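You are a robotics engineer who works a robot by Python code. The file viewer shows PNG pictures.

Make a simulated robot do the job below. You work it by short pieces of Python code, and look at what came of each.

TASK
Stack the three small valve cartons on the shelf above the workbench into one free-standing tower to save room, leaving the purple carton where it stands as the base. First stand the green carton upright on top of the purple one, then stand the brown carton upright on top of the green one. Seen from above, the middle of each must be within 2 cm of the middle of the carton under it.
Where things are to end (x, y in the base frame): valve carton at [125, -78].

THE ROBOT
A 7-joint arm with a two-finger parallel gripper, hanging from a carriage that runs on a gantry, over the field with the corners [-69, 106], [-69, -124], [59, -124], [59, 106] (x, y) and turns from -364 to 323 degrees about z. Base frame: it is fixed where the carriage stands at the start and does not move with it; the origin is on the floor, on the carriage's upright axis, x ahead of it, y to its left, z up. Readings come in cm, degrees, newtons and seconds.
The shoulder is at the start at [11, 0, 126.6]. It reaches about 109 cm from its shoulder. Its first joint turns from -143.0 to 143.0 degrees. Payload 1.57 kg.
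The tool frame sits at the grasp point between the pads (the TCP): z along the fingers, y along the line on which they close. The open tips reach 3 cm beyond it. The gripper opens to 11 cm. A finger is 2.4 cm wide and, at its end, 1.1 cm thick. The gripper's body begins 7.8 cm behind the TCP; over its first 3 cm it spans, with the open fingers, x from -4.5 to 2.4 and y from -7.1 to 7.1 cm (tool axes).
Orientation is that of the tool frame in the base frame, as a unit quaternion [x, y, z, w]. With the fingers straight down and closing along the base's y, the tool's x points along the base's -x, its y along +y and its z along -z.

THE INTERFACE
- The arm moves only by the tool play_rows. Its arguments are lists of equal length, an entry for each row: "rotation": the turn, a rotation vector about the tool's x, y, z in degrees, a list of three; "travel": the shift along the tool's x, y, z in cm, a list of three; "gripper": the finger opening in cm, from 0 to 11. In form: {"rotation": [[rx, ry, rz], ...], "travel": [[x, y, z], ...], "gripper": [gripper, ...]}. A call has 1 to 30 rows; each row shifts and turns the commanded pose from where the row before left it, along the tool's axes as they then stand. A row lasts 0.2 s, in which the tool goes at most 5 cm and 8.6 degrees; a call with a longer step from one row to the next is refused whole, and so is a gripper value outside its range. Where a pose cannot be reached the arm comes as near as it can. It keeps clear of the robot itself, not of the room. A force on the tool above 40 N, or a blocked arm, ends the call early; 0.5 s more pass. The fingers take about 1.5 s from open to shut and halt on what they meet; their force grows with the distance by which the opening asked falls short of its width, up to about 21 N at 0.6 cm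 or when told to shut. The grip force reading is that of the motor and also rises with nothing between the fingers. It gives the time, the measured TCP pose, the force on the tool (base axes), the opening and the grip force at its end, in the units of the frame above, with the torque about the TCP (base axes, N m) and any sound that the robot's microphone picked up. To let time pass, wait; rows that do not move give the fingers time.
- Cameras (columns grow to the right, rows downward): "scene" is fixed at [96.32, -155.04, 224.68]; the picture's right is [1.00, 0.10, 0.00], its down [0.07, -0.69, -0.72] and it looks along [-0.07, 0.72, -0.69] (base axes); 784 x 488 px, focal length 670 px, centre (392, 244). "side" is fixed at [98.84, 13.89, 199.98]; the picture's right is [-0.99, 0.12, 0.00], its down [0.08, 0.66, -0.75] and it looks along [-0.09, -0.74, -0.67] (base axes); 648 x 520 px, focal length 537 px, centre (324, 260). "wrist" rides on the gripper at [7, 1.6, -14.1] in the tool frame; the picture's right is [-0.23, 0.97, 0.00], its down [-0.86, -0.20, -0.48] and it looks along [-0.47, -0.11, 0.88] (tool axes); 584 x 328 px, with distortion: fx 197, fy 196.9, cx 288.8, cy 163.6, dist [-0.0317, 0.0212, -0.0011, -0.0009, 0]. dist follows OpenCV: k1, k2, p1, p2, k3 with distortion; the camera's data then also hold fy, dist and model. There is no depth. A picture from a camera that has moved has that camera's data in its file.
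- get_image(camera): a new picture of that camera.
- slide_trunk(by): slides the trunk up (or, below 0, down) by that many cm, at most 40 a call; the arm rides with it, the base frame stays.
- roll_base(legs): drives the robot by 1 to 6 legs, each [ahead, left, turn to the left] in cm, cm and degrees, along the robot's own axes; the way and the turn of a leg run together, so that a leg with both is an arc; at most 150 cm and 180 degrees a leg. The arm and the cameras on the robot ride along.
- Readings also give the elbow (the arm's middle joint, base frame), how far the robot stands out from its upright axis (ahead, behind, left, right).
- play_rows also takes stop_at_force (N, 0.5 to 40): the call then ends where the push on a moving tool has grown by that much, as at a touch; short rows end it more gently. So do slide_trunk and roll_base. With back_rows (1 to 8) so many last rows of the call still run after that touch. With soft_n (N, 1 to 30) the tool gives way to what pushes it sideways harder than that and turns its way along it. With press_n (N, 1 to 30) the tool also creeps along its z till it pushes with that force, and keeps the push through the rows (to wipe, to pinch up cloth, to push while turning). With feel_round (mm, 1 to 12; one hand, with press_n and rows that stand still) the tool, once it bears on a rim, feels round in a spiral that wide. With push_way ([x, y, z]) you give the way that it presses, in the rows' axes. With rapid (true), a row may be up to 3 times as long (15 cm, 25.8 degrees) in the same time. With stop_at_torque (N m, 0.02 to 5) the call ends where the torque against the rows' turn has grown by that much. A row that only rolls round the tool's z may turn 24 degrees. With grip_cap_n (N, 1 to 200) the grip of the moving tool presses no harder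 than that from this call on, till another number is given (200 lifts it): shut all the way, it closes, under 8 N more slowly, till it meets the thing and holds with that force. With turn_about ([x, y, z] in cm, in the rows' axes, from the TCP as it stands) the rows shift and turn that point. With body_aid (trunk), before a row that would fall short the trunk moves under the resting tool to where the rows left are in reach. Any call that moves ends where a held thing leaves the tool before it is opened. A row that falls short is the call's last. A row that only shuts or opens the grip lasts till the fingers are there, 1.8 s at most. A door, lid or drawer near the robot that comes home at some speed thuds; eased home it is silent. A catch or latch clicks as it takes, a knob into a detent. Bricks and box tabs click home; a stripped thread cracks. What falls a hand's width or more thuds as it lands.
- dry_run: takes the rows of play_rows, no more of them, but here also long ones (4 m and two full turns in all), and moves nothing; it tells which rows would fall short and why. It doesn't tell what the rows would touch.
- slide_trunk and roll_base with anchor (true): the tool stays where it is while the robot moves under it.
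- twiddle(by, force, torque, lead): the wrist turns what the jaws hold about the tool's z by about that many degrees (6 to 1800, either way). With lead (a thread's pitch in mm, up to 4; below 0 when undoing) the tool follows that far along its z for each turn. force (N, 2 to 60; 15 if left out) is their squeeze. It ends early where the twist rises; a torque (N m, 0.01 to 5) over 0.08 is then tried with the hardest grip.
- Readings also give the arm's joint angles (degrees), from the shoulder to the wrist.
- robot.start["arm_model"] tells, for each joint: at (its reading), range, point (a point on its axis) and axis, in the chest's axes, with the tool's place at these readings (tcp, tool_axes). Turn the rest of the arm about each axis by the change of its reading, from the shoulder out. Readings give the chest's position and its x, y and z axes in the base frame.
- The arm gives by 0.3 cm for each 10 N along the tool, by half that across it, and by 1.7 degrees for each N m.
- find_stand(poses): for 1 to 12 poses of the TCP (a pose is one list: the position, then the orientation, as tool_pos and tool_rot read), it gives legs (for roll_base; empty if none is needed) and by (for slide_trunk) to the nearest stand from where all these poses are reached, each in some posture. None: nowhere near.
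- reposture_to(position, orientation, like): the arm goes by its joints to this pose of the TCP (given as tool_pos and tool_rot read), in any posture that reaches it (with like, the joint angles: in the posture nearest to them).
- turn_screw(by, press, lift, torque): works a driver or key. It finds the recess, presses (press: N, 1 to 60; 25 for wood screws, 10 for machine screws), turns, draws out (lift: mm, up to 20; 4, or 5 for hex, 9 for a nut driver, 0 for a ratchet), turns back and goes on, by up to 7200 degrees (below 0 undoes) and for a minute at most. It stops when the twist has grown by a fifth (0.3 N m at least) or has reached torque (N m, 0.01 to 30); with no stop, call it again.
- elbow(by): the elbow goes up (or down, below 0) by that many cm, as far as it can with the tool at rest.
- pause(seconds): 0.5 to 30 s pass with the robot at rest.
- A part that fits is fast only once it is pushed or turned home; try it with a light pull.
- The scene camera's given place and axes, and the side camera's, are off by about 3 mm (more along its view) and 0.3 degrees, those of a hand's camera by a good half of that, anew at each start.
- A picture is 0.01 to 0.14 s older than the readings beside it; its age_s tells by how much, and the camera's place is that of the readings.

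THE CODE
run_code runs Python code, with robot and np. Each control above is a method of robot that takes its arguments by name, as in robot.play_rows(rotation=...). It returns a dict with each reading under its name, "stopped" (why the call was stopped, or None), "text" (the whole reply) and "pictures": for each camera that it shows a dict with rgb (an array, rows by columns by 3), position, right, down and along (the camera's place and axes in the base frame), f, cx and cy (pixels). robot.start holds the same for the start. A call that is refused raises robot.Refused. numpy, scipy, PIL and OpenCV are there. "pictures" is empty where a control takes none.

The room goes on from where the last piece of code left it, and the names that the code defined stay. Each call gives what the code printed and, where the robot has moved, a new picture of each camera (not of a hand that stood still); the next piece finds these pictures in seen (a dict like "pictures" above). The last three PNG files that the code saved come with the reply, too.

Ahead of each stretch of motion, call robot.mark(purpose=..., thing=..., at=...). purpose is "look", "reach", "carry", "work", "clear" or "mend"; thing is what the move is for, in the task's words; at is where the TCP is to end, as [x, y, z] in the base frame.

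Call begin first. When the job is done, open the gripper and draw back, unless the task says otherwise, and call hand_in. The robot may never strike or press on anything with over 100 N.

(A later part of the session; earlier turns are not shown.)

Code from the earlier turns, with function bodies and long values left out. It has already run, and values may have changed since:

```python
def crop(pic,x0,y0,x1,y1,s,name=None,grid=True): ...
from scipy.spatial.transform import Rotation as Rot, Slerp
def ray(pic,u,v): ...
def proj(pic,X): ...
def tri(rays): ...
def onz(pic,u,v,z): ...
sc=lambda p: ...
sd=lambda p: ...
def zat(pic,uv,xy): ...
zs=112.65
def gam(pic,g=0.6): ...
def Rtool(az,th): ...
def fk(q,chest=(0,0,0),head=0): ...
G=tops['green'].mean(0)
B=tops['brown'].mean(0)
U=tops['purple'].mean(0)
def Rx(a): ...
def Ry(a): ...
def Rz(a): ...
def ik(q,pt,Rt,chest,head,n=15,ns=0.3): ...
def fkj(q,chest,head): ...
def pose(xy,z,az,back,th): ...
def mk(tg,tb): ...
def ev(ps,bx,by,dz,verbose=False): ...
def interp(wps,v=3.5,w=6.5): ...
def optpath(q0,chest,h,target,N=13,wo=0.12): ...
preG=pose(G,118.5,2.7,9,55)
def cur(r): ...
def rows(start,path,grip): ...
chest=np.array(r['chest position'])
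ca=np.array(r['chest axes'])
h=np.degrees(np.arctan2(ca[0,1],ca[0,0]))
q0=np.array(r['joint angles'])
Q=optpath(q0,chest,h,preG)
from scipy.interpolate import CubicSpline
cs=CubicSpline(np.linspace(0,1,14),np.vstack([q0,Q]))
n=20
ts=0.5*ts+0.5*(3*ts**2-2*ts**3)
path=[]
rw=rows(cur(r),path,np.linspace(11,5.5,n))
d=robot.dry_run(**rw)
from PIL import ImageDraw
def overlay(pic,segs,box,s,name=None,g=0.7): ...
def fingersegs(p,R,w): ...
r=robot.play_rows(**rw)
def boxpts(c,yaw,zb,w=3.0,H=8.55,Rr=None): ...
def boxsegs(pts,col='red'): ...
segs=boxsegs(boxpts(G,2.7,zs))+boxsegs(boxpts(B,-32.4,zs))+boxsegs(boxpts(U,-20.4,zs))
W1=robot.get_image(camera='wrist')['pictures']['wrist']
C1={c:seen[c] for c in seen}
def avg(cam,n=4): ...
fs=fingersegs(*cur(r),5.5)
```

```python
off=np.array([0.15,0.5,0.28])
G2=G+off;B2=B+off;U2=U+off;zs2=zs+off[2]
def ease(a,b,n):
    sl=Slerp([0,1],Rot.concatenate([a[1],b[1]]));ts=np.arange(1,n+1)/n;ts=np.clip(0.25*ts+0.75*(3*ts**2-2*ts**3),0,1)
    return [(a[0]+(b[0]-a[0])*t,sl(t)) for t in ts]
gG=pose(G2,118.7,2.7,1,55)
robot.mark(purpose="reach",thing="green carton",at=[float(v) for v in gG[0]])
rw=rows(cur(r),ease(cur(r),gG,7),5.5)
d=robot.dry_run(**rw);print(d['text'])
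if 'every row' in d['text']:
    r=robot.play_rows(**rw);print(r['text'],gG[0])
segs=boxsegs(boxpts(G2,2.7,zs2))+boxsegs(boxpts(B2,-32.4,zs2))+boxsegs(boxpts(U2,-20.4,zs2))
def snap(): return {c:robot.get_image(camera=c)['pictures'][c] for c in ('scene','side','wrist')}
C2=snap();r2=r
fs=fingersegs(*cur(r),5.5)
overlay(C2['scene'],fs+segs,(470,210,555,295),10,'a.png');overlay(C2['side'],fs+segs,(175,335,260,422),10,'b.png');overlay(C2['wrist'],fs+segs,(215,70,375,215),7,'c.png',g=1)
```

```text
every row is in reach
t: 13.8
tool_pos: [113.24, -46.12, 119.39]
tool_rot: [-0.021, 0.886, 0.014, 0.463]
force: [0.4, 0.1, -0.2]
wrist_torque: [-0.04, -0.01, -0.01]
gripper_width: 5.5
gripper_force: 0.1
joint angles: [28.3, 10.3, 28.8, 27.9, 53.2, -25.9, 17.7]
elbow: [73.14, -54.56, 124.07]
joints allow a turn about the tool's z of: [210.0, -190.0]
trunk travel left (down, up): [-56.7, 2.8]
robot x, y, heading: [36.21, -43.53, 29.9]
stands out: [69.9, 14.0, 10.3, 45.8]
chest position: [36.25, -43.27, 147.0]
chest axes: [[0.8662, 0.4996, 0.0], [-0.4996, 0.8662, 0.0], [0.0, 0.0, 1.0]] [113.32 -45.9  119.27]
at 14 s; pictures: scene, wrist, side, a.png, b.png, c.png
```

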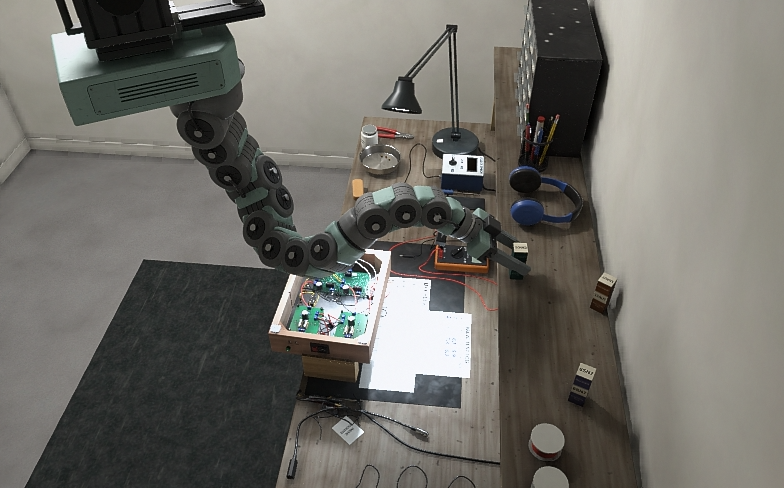

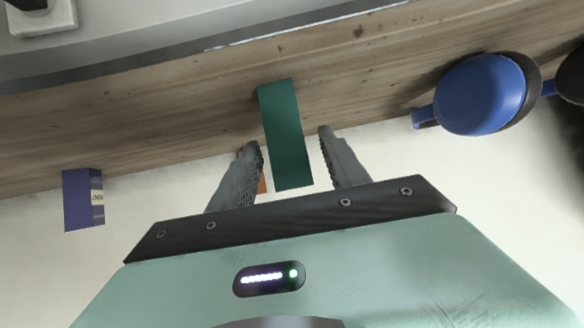

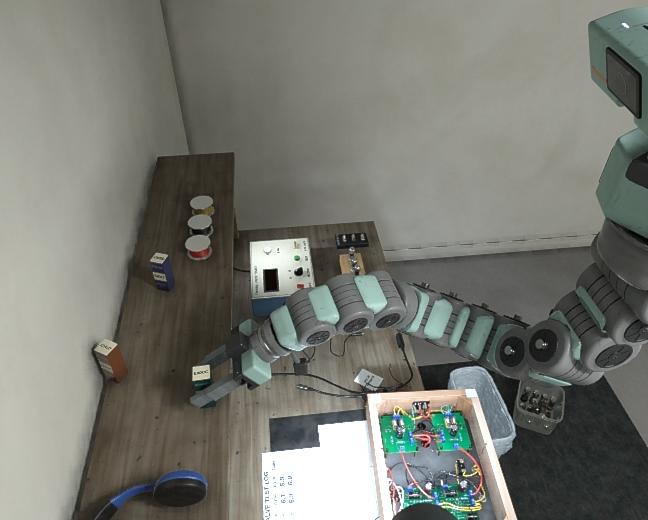

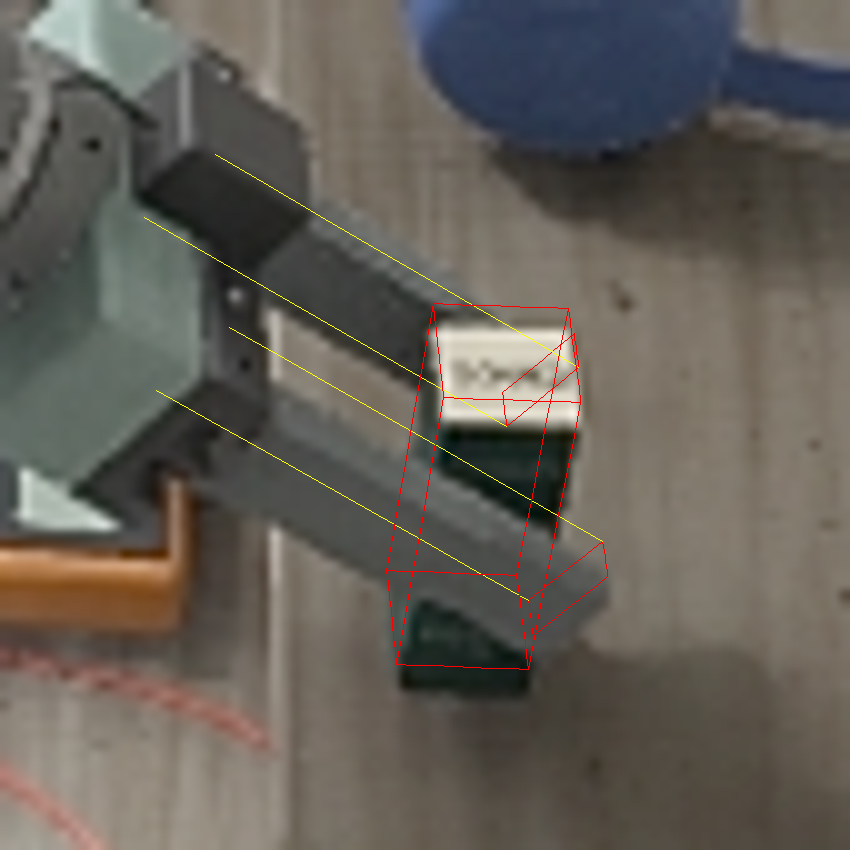

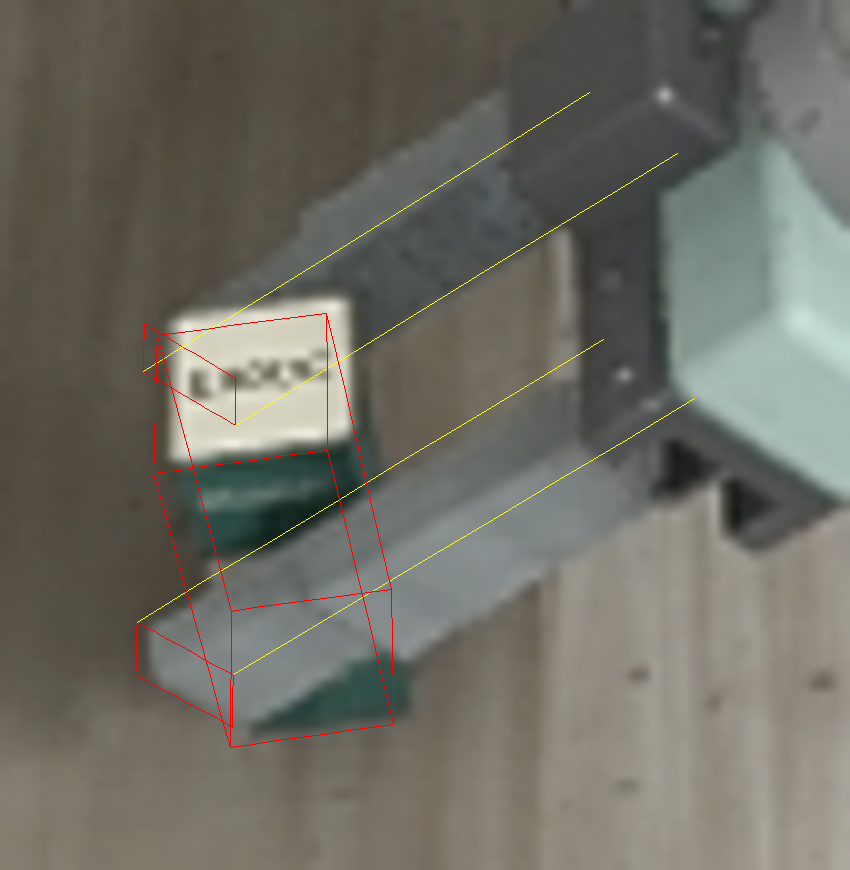

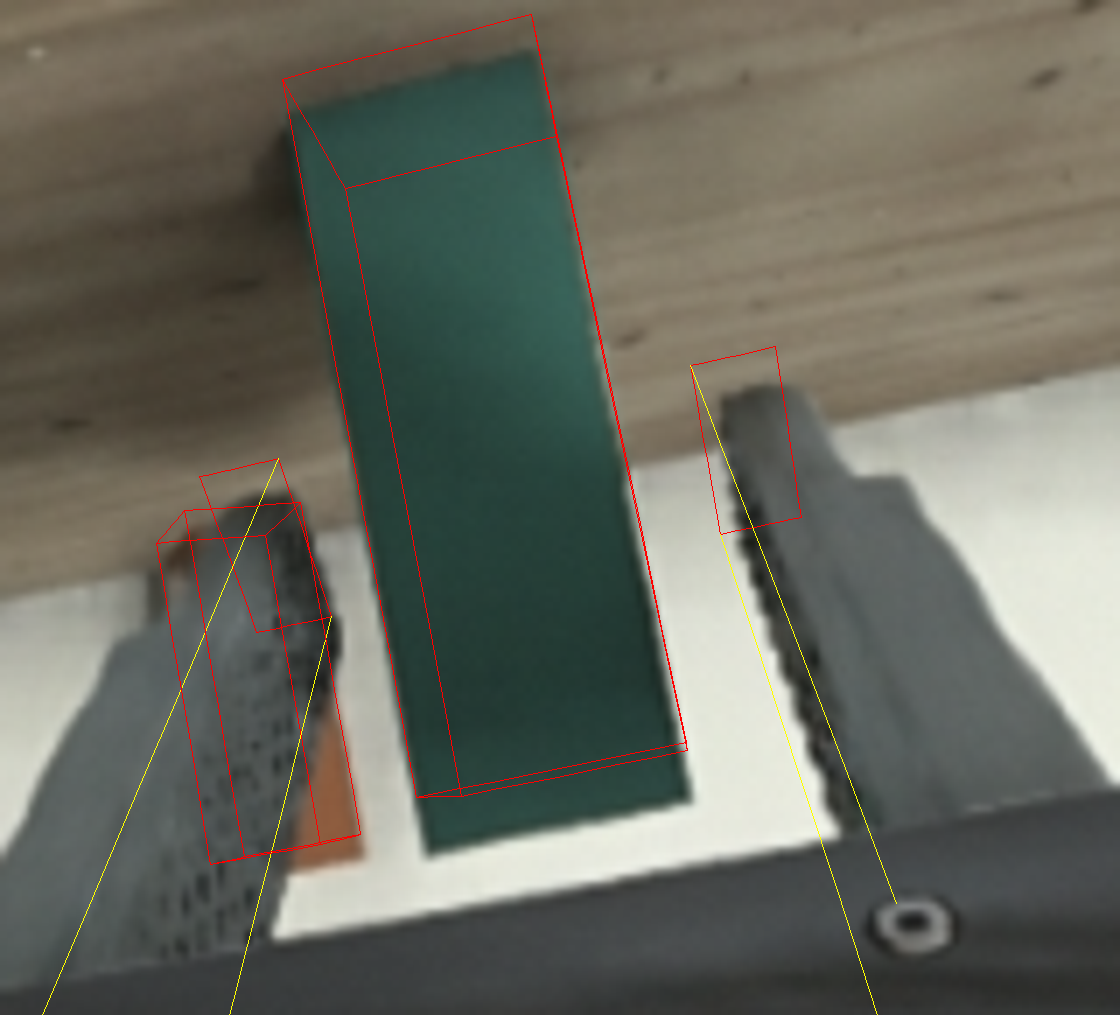

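```python
Z=[0.,0.,0.]
r=robot.play_rows(rotation=[Z],travel=[Z],gripper=[0],grip_cap_n=8);print(r['text'])
C3=snap();r3=r
fs=fingersegs(*cur(r),r['gripper_width'])
overlay(C3['scene'],[],(470,210,555,295),10,'a.png');overlay(C3['side'],[],(175,335,260,422),10,'b.png');overlay(C3['wrist'],fs+segs,(215,70,375,215),7,'c.png',g=1)
```

```text
t: 15.9
tool_pos: [113.24, -46.16, 119.44]
tool_rot: [-0.022, 0.886, 0.015, 0.462]
force: [-0.1, -0.7, 0.3]
mean force: [-0.07, -0.01, -0.01]
wrist_torque: [-0.01, 0.03, 0.01]
gripper_width: 2.97
gripper_force: 7.7
joint angles: [28.4, 10.3, 28.8, 27.9, 53.3, -26.0, 17.6]
elbow: [73.14, -54.56, 124.07]
joints allow a turn about the tool's z of: [210.0, -190.0]
trunk travel left (down, up): [-56.7, 2.8]
robot x, y, heading: [36.21, -43.53, 29.9]
stands out: [69.3, 14.0, 10.3, 44.7]
chest position: [36.25, -43.27, 147.0]
chest axes: [[0.8662, 0.4996, 0.0], [-0.4996, 0.8662, 0.0], [0.0, 0.0, 1.0]]
at 16 s; pictures: scene, wrist, side, a.png, b.png, c.png
```

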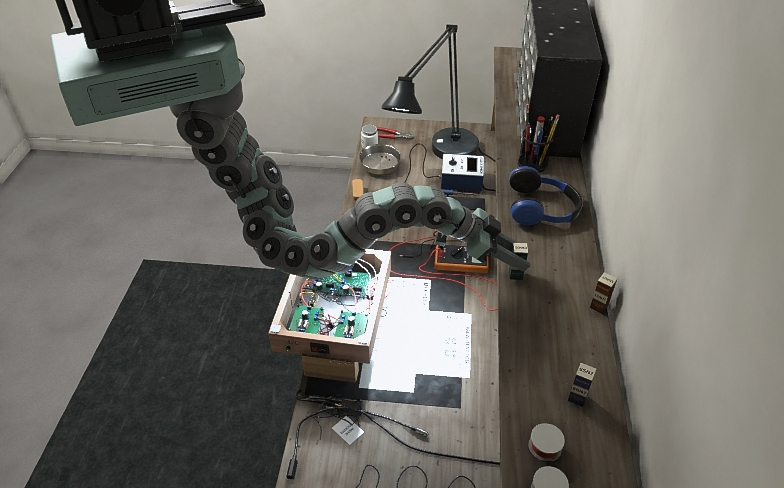

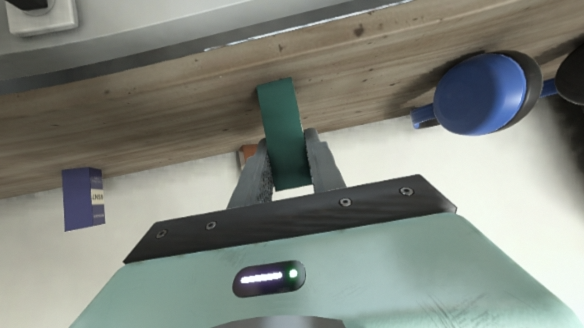

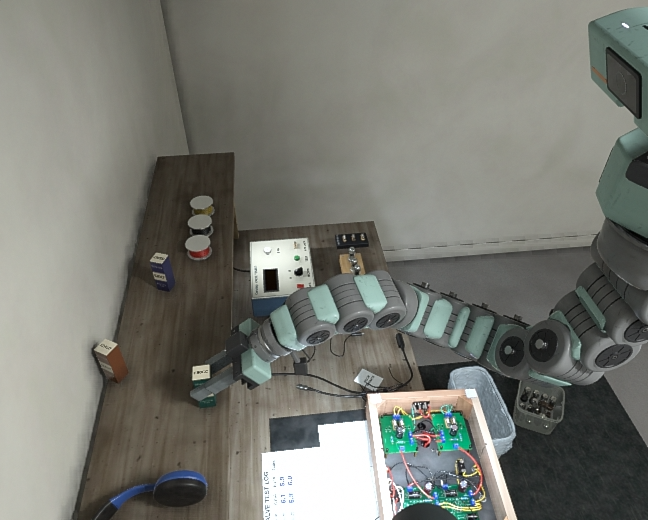

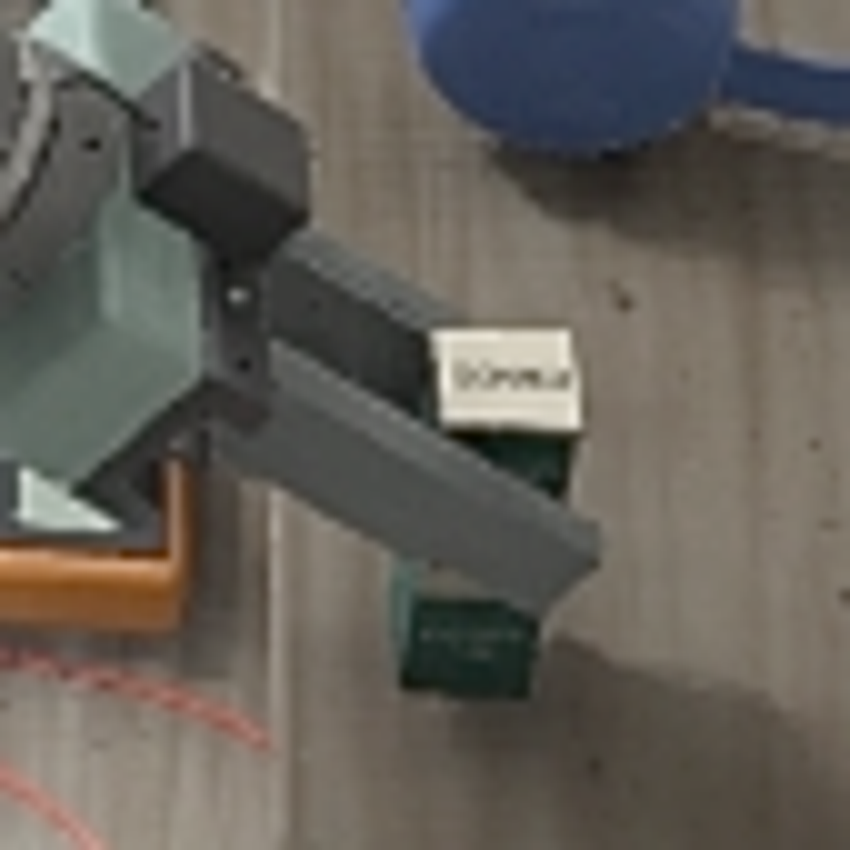

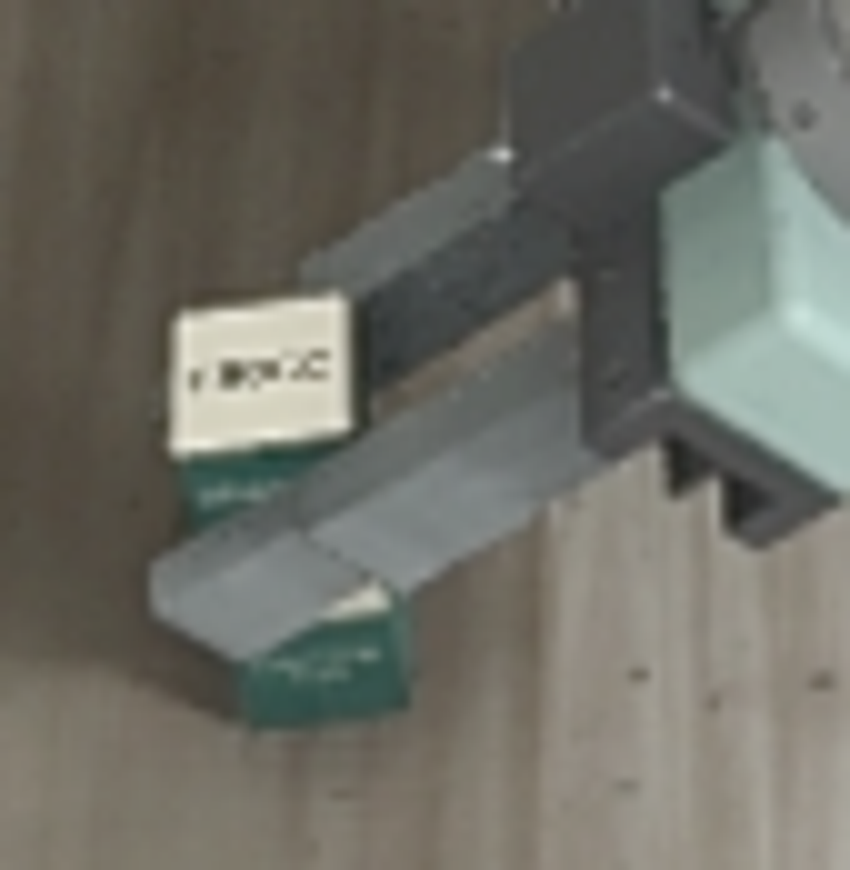

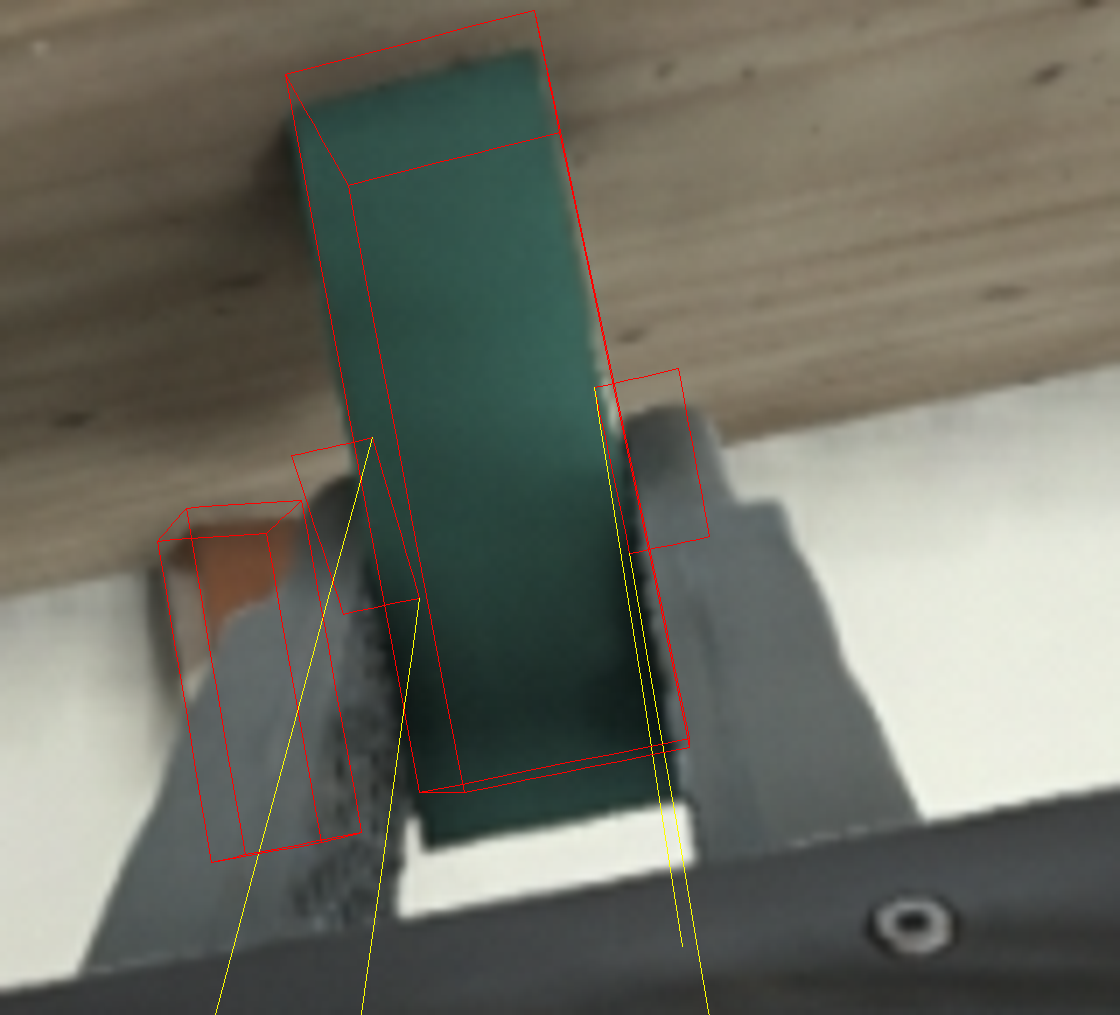

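```python
from math import comb
def bez(cp,t):
    n=len(cp)-1;return sum(comb(n,i)*t**i*(1-t)**(n-i)*np.array(c,float) for i,c in enumerate(cp))
def bezpath(cp,n,k=0.8):
    tt=np.linspace(0,1,400);pts=np.array([bez(cp,t) for t in tt]);s=np.r_[0,np.cumsum(np.linalg.norm(np.diff(pts,axis=0),axis=1))];s/=s[-1]
    u=np.arange(1,n+1)/n;u=np.clip((1-k)*u+k*(3*u**2-2*u**3),0,1)
    return [(bez(cp,np.interp(x,s,tt)),x) for x in u]
p0,R0=cur(r);gripG=(p0,R0)
b0=np.array([G2[0],G2[1],zs2]);b1=np.array([U2[0],U2[1],zs2+8.65+1.5])
path=[]
for b,x in bezpath([b0,b0+[0,0,13],b1+[-2.5,8,4],b1],20):
    Q_=Rot.from_euler('z',-23.1*np.clip((x-0.05)/0.95,0,1),degrees=True)
    path.append((b+Q_.apply(p0-b0),Q_*R0));print(b)
rw=rows(cur(r),path,0)
robot.mark(purpose="carry",thing="green carton",at=[float(v) for v in path[-1][0]-[0,0,1.5]])
d=robot.dry_run(**rw);print(d['text'])
if 'every row' in d['text']:
    r=robot.play_rows(**rw);print(r['text'],path[-1][0],path[-1][1].as_quat().round(3).tolist())
C4=snap();r4=r
segs=boxsegs(boxpts(U,-20.4,zs+0.1,H=8.65))+boxsegs(boxpts(U,-20.4,zs+0.1+8.65+1.5,H=8.6),'cyan')
overlay(C4['scene'],segs,(550,325,625,415),12,'a.png');overlay(C4['side'],segs,(120,210,195,300),12,'b.png');overlay(C4['wrist'],[],(205,10,375,215),6,'c.png',g=1)
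```

```text
[114.15 -45.88 113.56]
[114.19 -46.   114.62]
[114.32 -46.37 116.01]
[114.57 -47.11 117.61]
[114.99 -48.32 119.23]
[115.56 -49.99 120.73]
[116.25 -52.02 122.01]
[117.04 -54.32 123.06]
[117.88 -56.8  123.87]
[118.76 -59.38 124.46]
[119.65 -62.   124.85]
[120.53 -64.59 125.07]
[121.37 -67.1  125.12]
[122.16 -69.47 125.02]
[122.89 -71.65 124.81]
[123.53 -73.6  124.49]
[124.07 -75.25 124.11]
[124.5  -76.57 123.71]
[124.8  -77.52 123.34]
[124.98 -78.08 123.08]
every row is in reach
t: 20.4
tool_pos: [124.02, -77.74, 129.59]
tool_rot: [0.157, 0.872, -0.076, 0.457]
force: [0.7, -0.3, -1.0]
wrist_torque: [-0.05, -0.01, 0.0]
gripper_width: 2.93
gripper_force: 8.0
joint angles: [31.1, 28.5, 20.2, 6.5, 22.5, -20.1, -21.1]
elbow: [86.05, -57.51, 139.55]
joints allow a turn about the tool's z of: [200.0, -160.0]
trunk travel left (down, up): [-56.7, 2.8]
robot x, y, heading: [36.21, -43.53, 29.9]
stands out: [62.8, 14.0, 10.4, 77.7]
chest position: [36.15, -43.31, 146.89]
chest axes: [[0.8662, 0.4996, 0.0], [-0.4996, 0.8662, 0.0], [0.0, 0.0, 1.0]] [124.03 -78.   129.59] [0.156, 0.873, -0.078, 0.456]
at 20 s; pictures: scene, wrist, side, a.png, b.png, c.png
```

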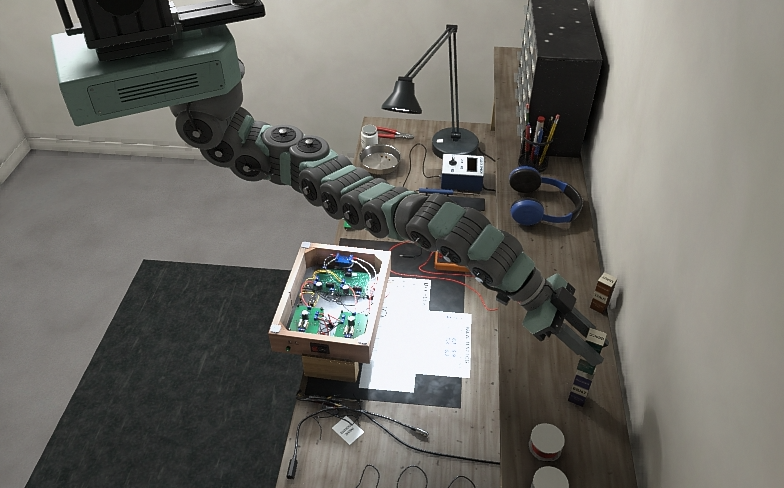

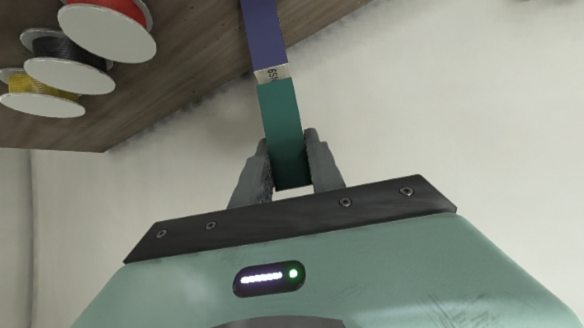

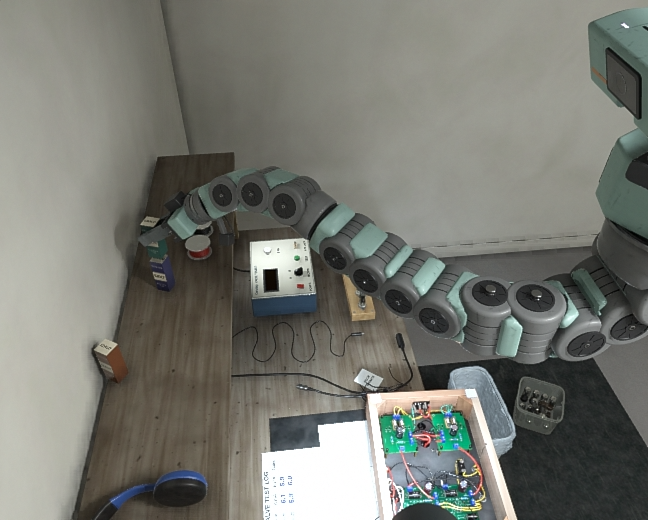

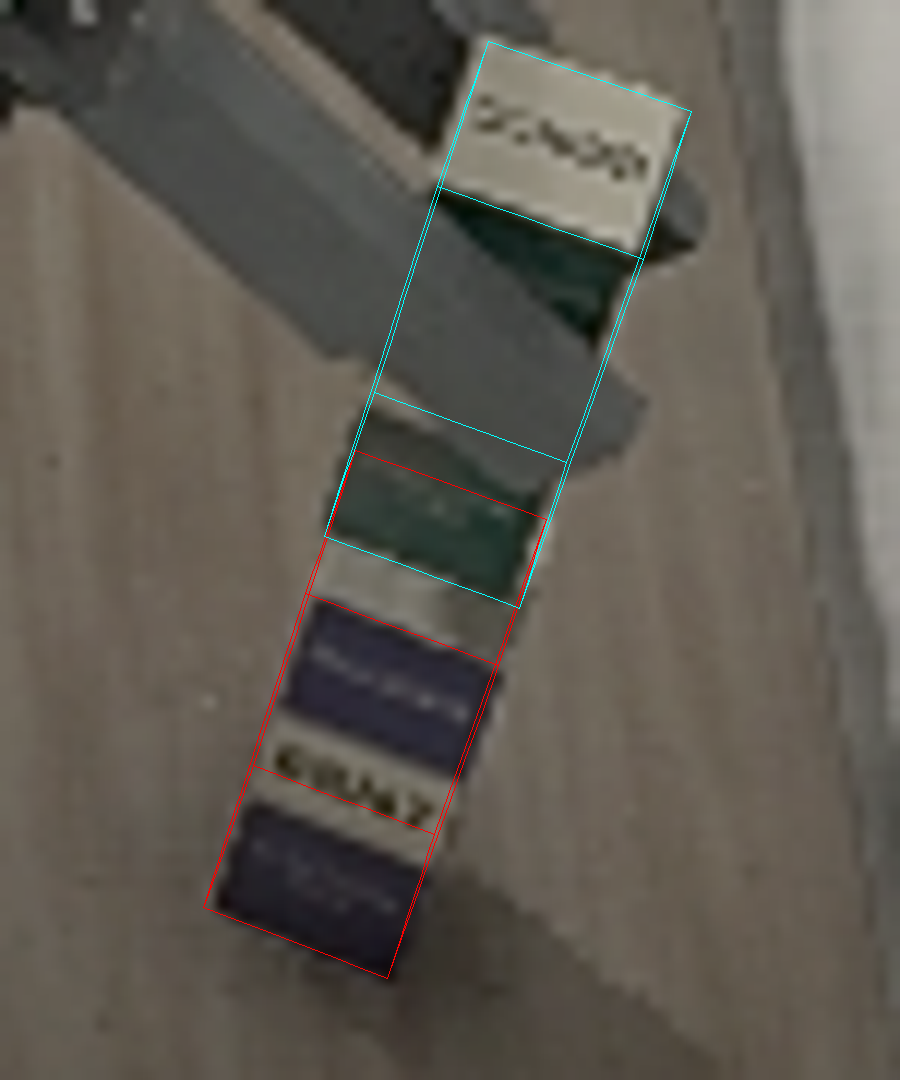

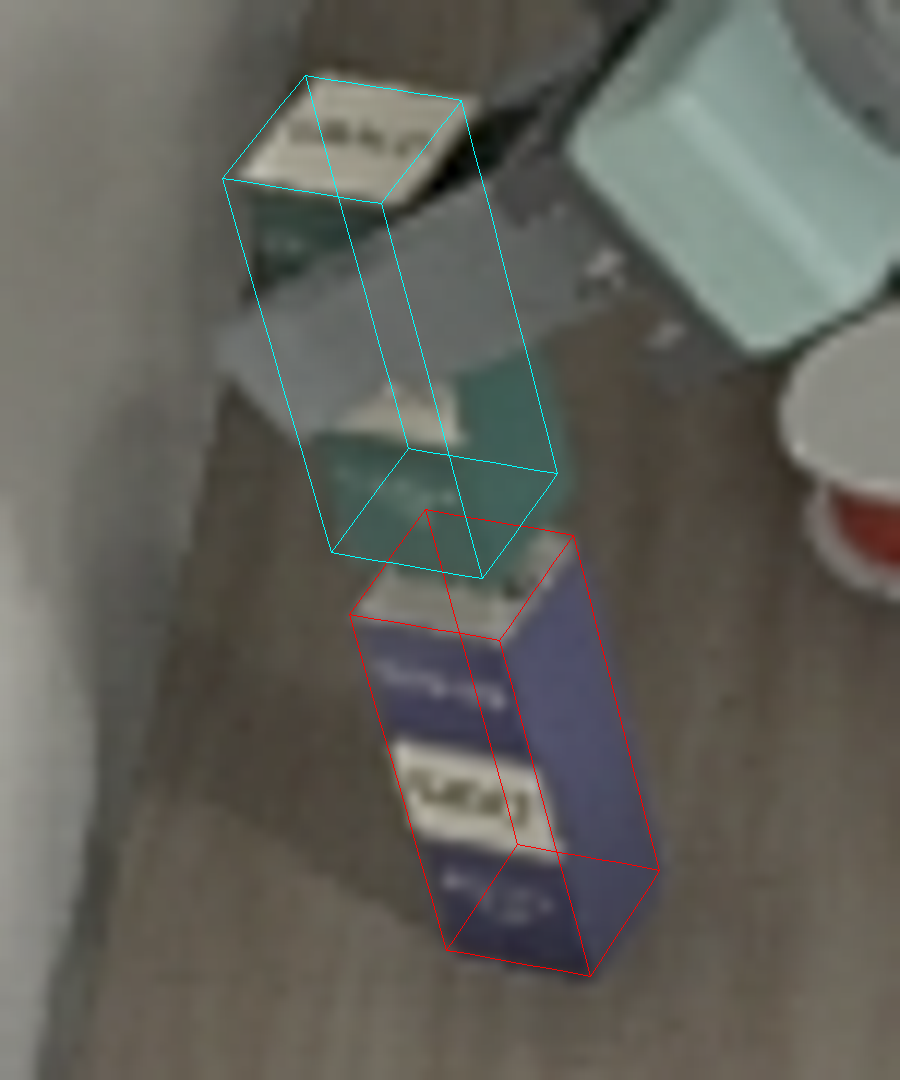

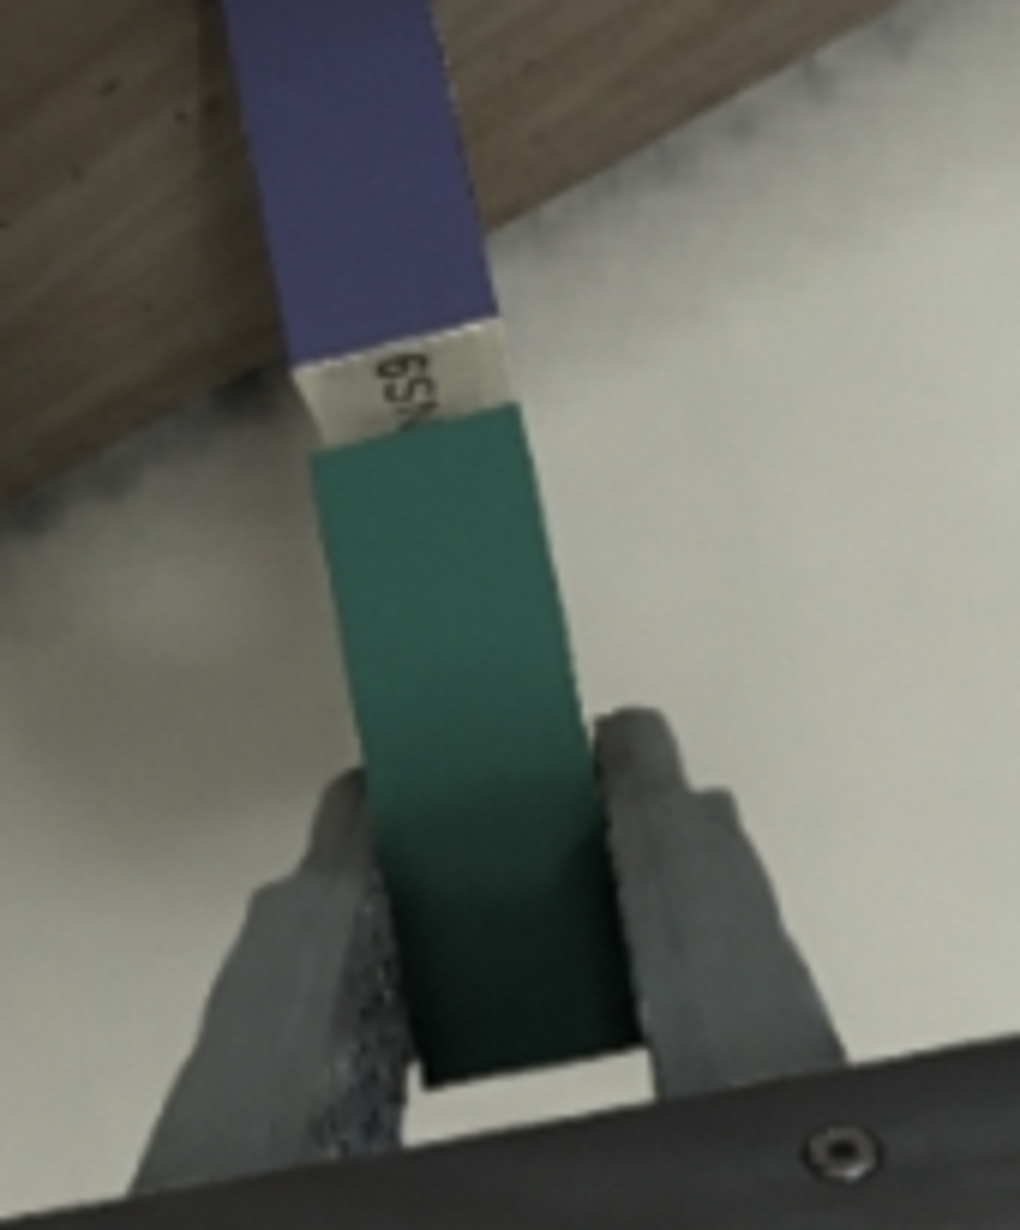

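```python
al=np.array([np.cos(np.radians(-20.4)),np.sin(np.radians(-20.4)),0]);lat=np.array([-al[1],al[0],0])
p0,R0=cur(r)
dz=np.cumsum([0.4,0.4,0.25,0.15]+[0.08]*10)
corr=0.22*al-0.04*lat
path=[(p0+corr*min(1,z/0.9)-[0,0,z],R0) for z in dz]
r=robot.play_rows(**rows(cur(r),path,0),stop_at_force=1.8);print(r['text'])
C5=snap();r5=r
segs=boxsegs(boxpts(U,-20.4,zs+0.1,H=8.65))+boxsegs(boxpts(U,-20.4,zs+0.1+8.65,H=8.6),'cyan')
overlay(C5['scene'],segs,(550,325,625,415),12,'a.png');overlay(C5['side'],segs,(120,210,195,300),12,'b.png');overlay(C5['wrist'],[],(205,10,375,215),6,'c.png',g=1)
```

```text
t: 22.4
tool_pos: [124.16, -77.96, 128.28]
tool_rot: [0.157, 0.872, -0.077, 0.457]
force: [0.0, 0.6, 0.5]
wrist_torque: [-0.04, 0.05, -0.01]
gripper_width: 2.93
gripper_force: 8.0
joint angles: [31.6, 28.2, 19.9, 6.2, 23.2, -19.6, -21.5]
elbow: [86.43, -57.24, 138.73]
joints allow a turn about the tool's z of: [210.0, -160.0]
trunk travel left (down, up): [-56.8, 2.7]
robot x, y, heading: [36.21, -43.53, 29.9]
stands out: [62.8, 14.0, 10.4, 78.0]
chest position: [36.15, -43.31, 146.89]
chest axes: [[0.8662, 0.4996, 0.0], [-0.4996, 0.8662, -0.0001], [-0.0001, 0.0, 1.0]]
stopped in row 8: the force on the tool changed by as much as was asked; the commanded pose now lies on the row's line, as far along as the tool got
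at 22 s; pictures: scene, wrist, side, a.png, b.png, c.png
```

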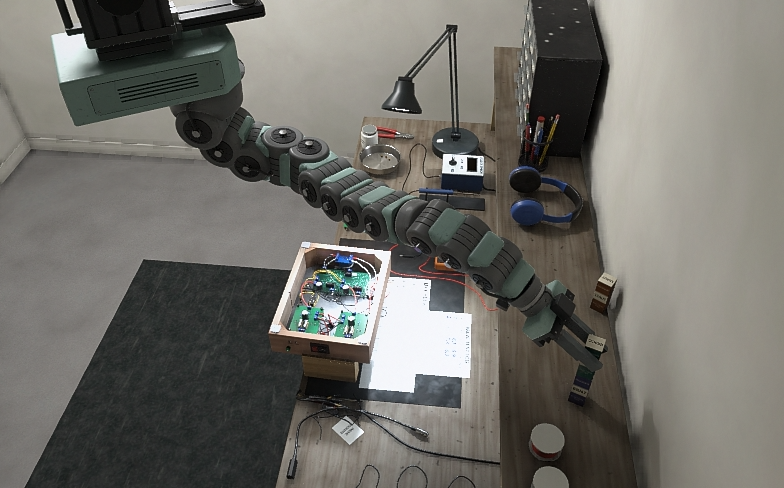

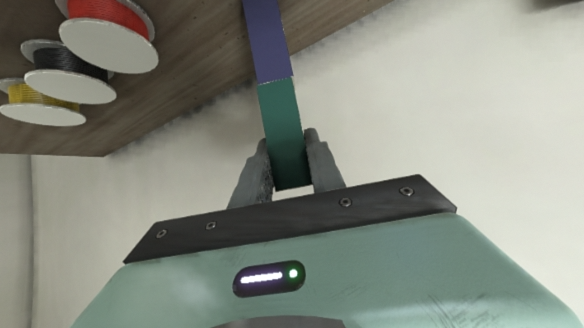

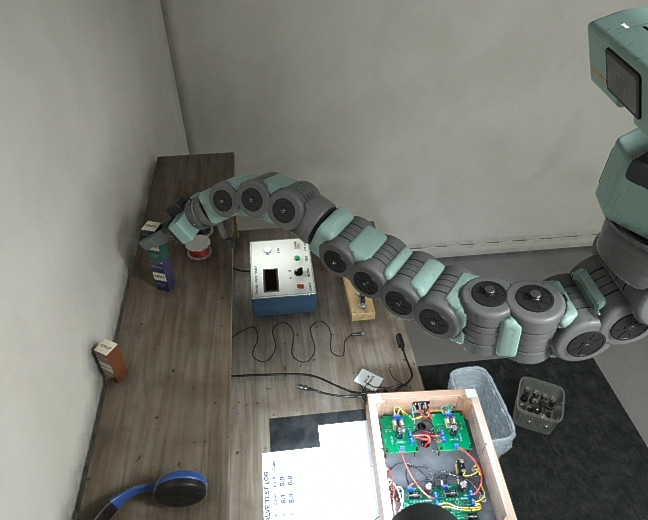

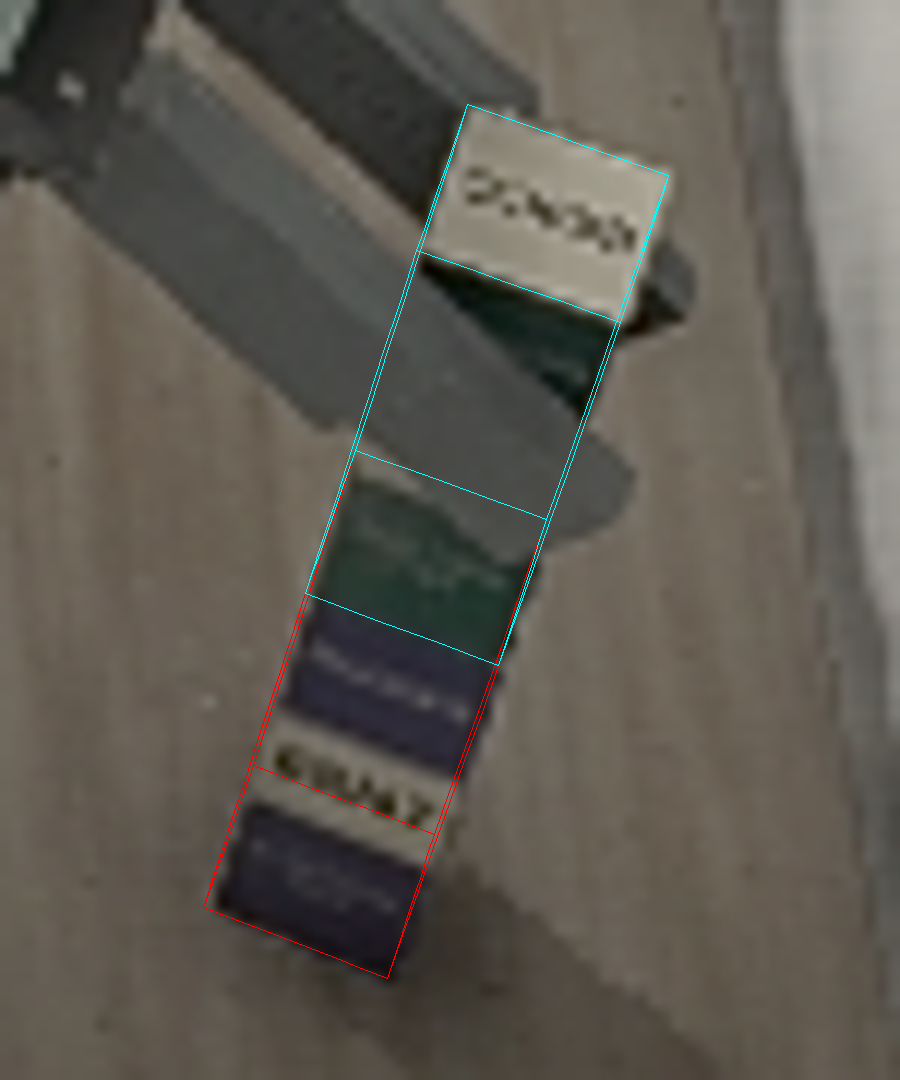

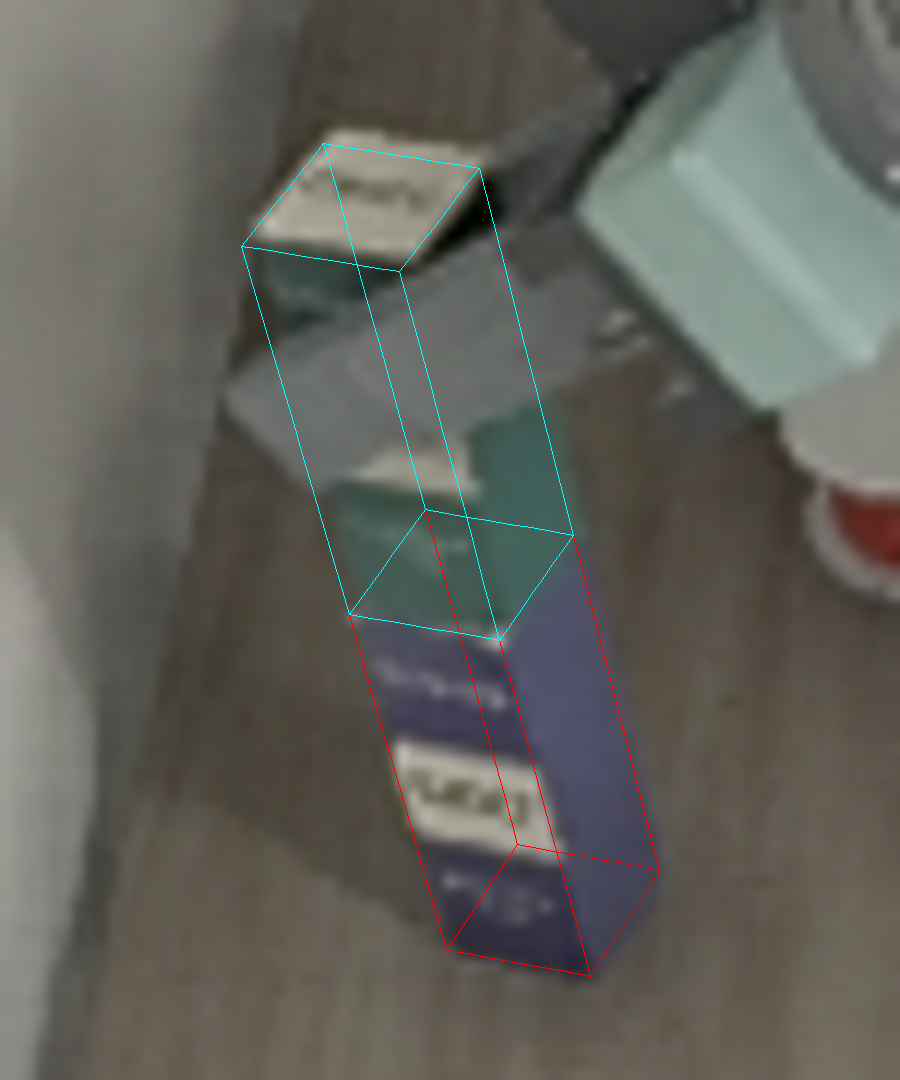

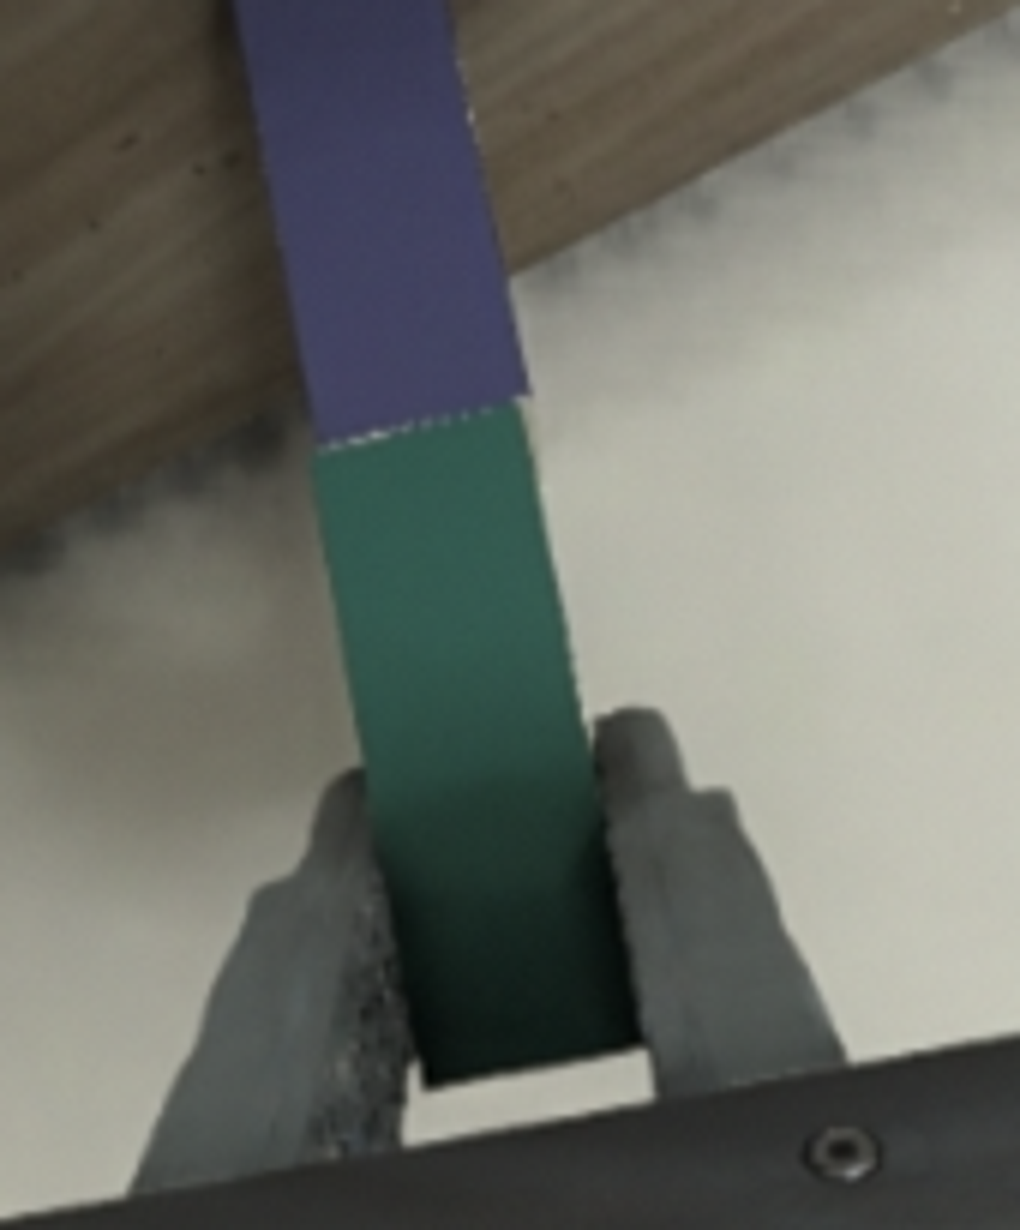

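```python
def handpts(w):
    pts=[]
    for sg in (1,-1):
        for z in np.linspace(-7.8,3,19):
            th=1.1 if z>0.7 else 2.1
            for x in (-1.2,0,1.2):
                for y in (w/2,w/2+th/2,w/2+th): pts.append([x,sg*y,z])
    for x in (-4.5,2.4):
        for y in np.linspace(-7.1,7.1,9):
            for z in (-7.8,-11,-14): pts.append([x,y,z])
    return np.array(pts)
def clear(p,R,w,c,yaw,z0,z1):
    X=(p+R.apply(handpts(w))-[c[0],c[1],(z0+z1)/2])@Rz(np.radians(yaw))
    d=np.abs(X)-[1.5,1.5,(z1-z0)/2];return (np.linalg.norm(np.maximum(d,0),axis=1)+np.minimum(d.max(1),0)).min()
p0,R0=cur(r);placeG=(p0,R0)
preB=pose(B2,118.6,-32.4,8,60);gB=pose(B2,118.6,-32.4,2.4,60)
z0=R0.as_matrix()[:,2];zB=preB[1].as_matrix()[:,2]
sl=Slerp([0,1],Rot.concatenate([R0,preB[1]]))
bp=bezpath([p0,p0-6*z0,p0-9*z0,p0-12*z0,preB[0]-6*zB,preB[0]],20)
path=[(p,sl(np.clip((x-0.17)/0.8,0,1))) for p,x in bp]
gw=[5.0 if x<0.4 else 4.3 for p,x in bp]
for (p,R),w in zip(path,gw): print(p,w,round(clear(p,R,w,U2,-20.4,zs2,zs2+17.4),2),round(clear(p,R,w,B2,-32.4,zs2,zs2+8.7),2),(p+R.apply(handpts(w)))[:,0].max().round(2))
print('grasp',(gB[0]+gB[1].apply(handpts(4.3)))[:,0].max())
rw=rows(cur(r),path,gw)
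print(robot.dry_run(**rows(cur(r),path+[gB],gw+[4.3]))['text'])
```

```text
[123.71 -77.8  128.61] 5.0 0.81 19.82 127.9
[122.94 -77.52 129.18] 5.0 0.8 20.05 127.14
[121.91 -77.13 129.94] 5.0 0.82 20.42 126.11
[120.65 -76.56 130.85] 5.0 0.93 20.89 124.85
[119.32 -75.54 131.76] 5.0 1.78 21.1 123.52
[118.37 -73.71 132.23] 5.0 3.31 20.32 122.61
[118.06 -71.42 132.14] 5.0 4.36 18.69 122.34
[118.14 -69.01 131.72] 5.0 5.2 16.68 122.47
[118.46 -66.56 131.11] 4.3 6.71 14.83 122.68
[118.93 -64.12 130.38] 4.3 8.57 12.65 123.19
[119.52 -61.73 129.57] 4.3 10.58 10.53 123.8
[120.18 -59.43 128.7 ] 4.3 12.63 8.58 124.5
[120.91 -57.27 127.81] 4.3 14.64 6.94 125.26
[121.69 -55.27 126.9 ] 4.3 16.52 5.78 126.06
[122.5  -53.51 126.01] 4.3 18.23 5.17 126.9
[123.34 -52.01 125.13] 4.3 19.7 4.76 127.75
[124.19 -50.87 124.3 ] 4.3 20.87 4.21 128.61
[125.03 -50.16 123.54] 4.3 21.62 3.55 129.47
[125.77 -49.98 122.93] 4.3 21.87 2.88 130.22
[126.23 -50.14 122.6 ] 4.3 21.77 2.38 130.67
grasp 134.76370431675986
every row is in reach
at 22 s; pictures: scene, wrist, side
```

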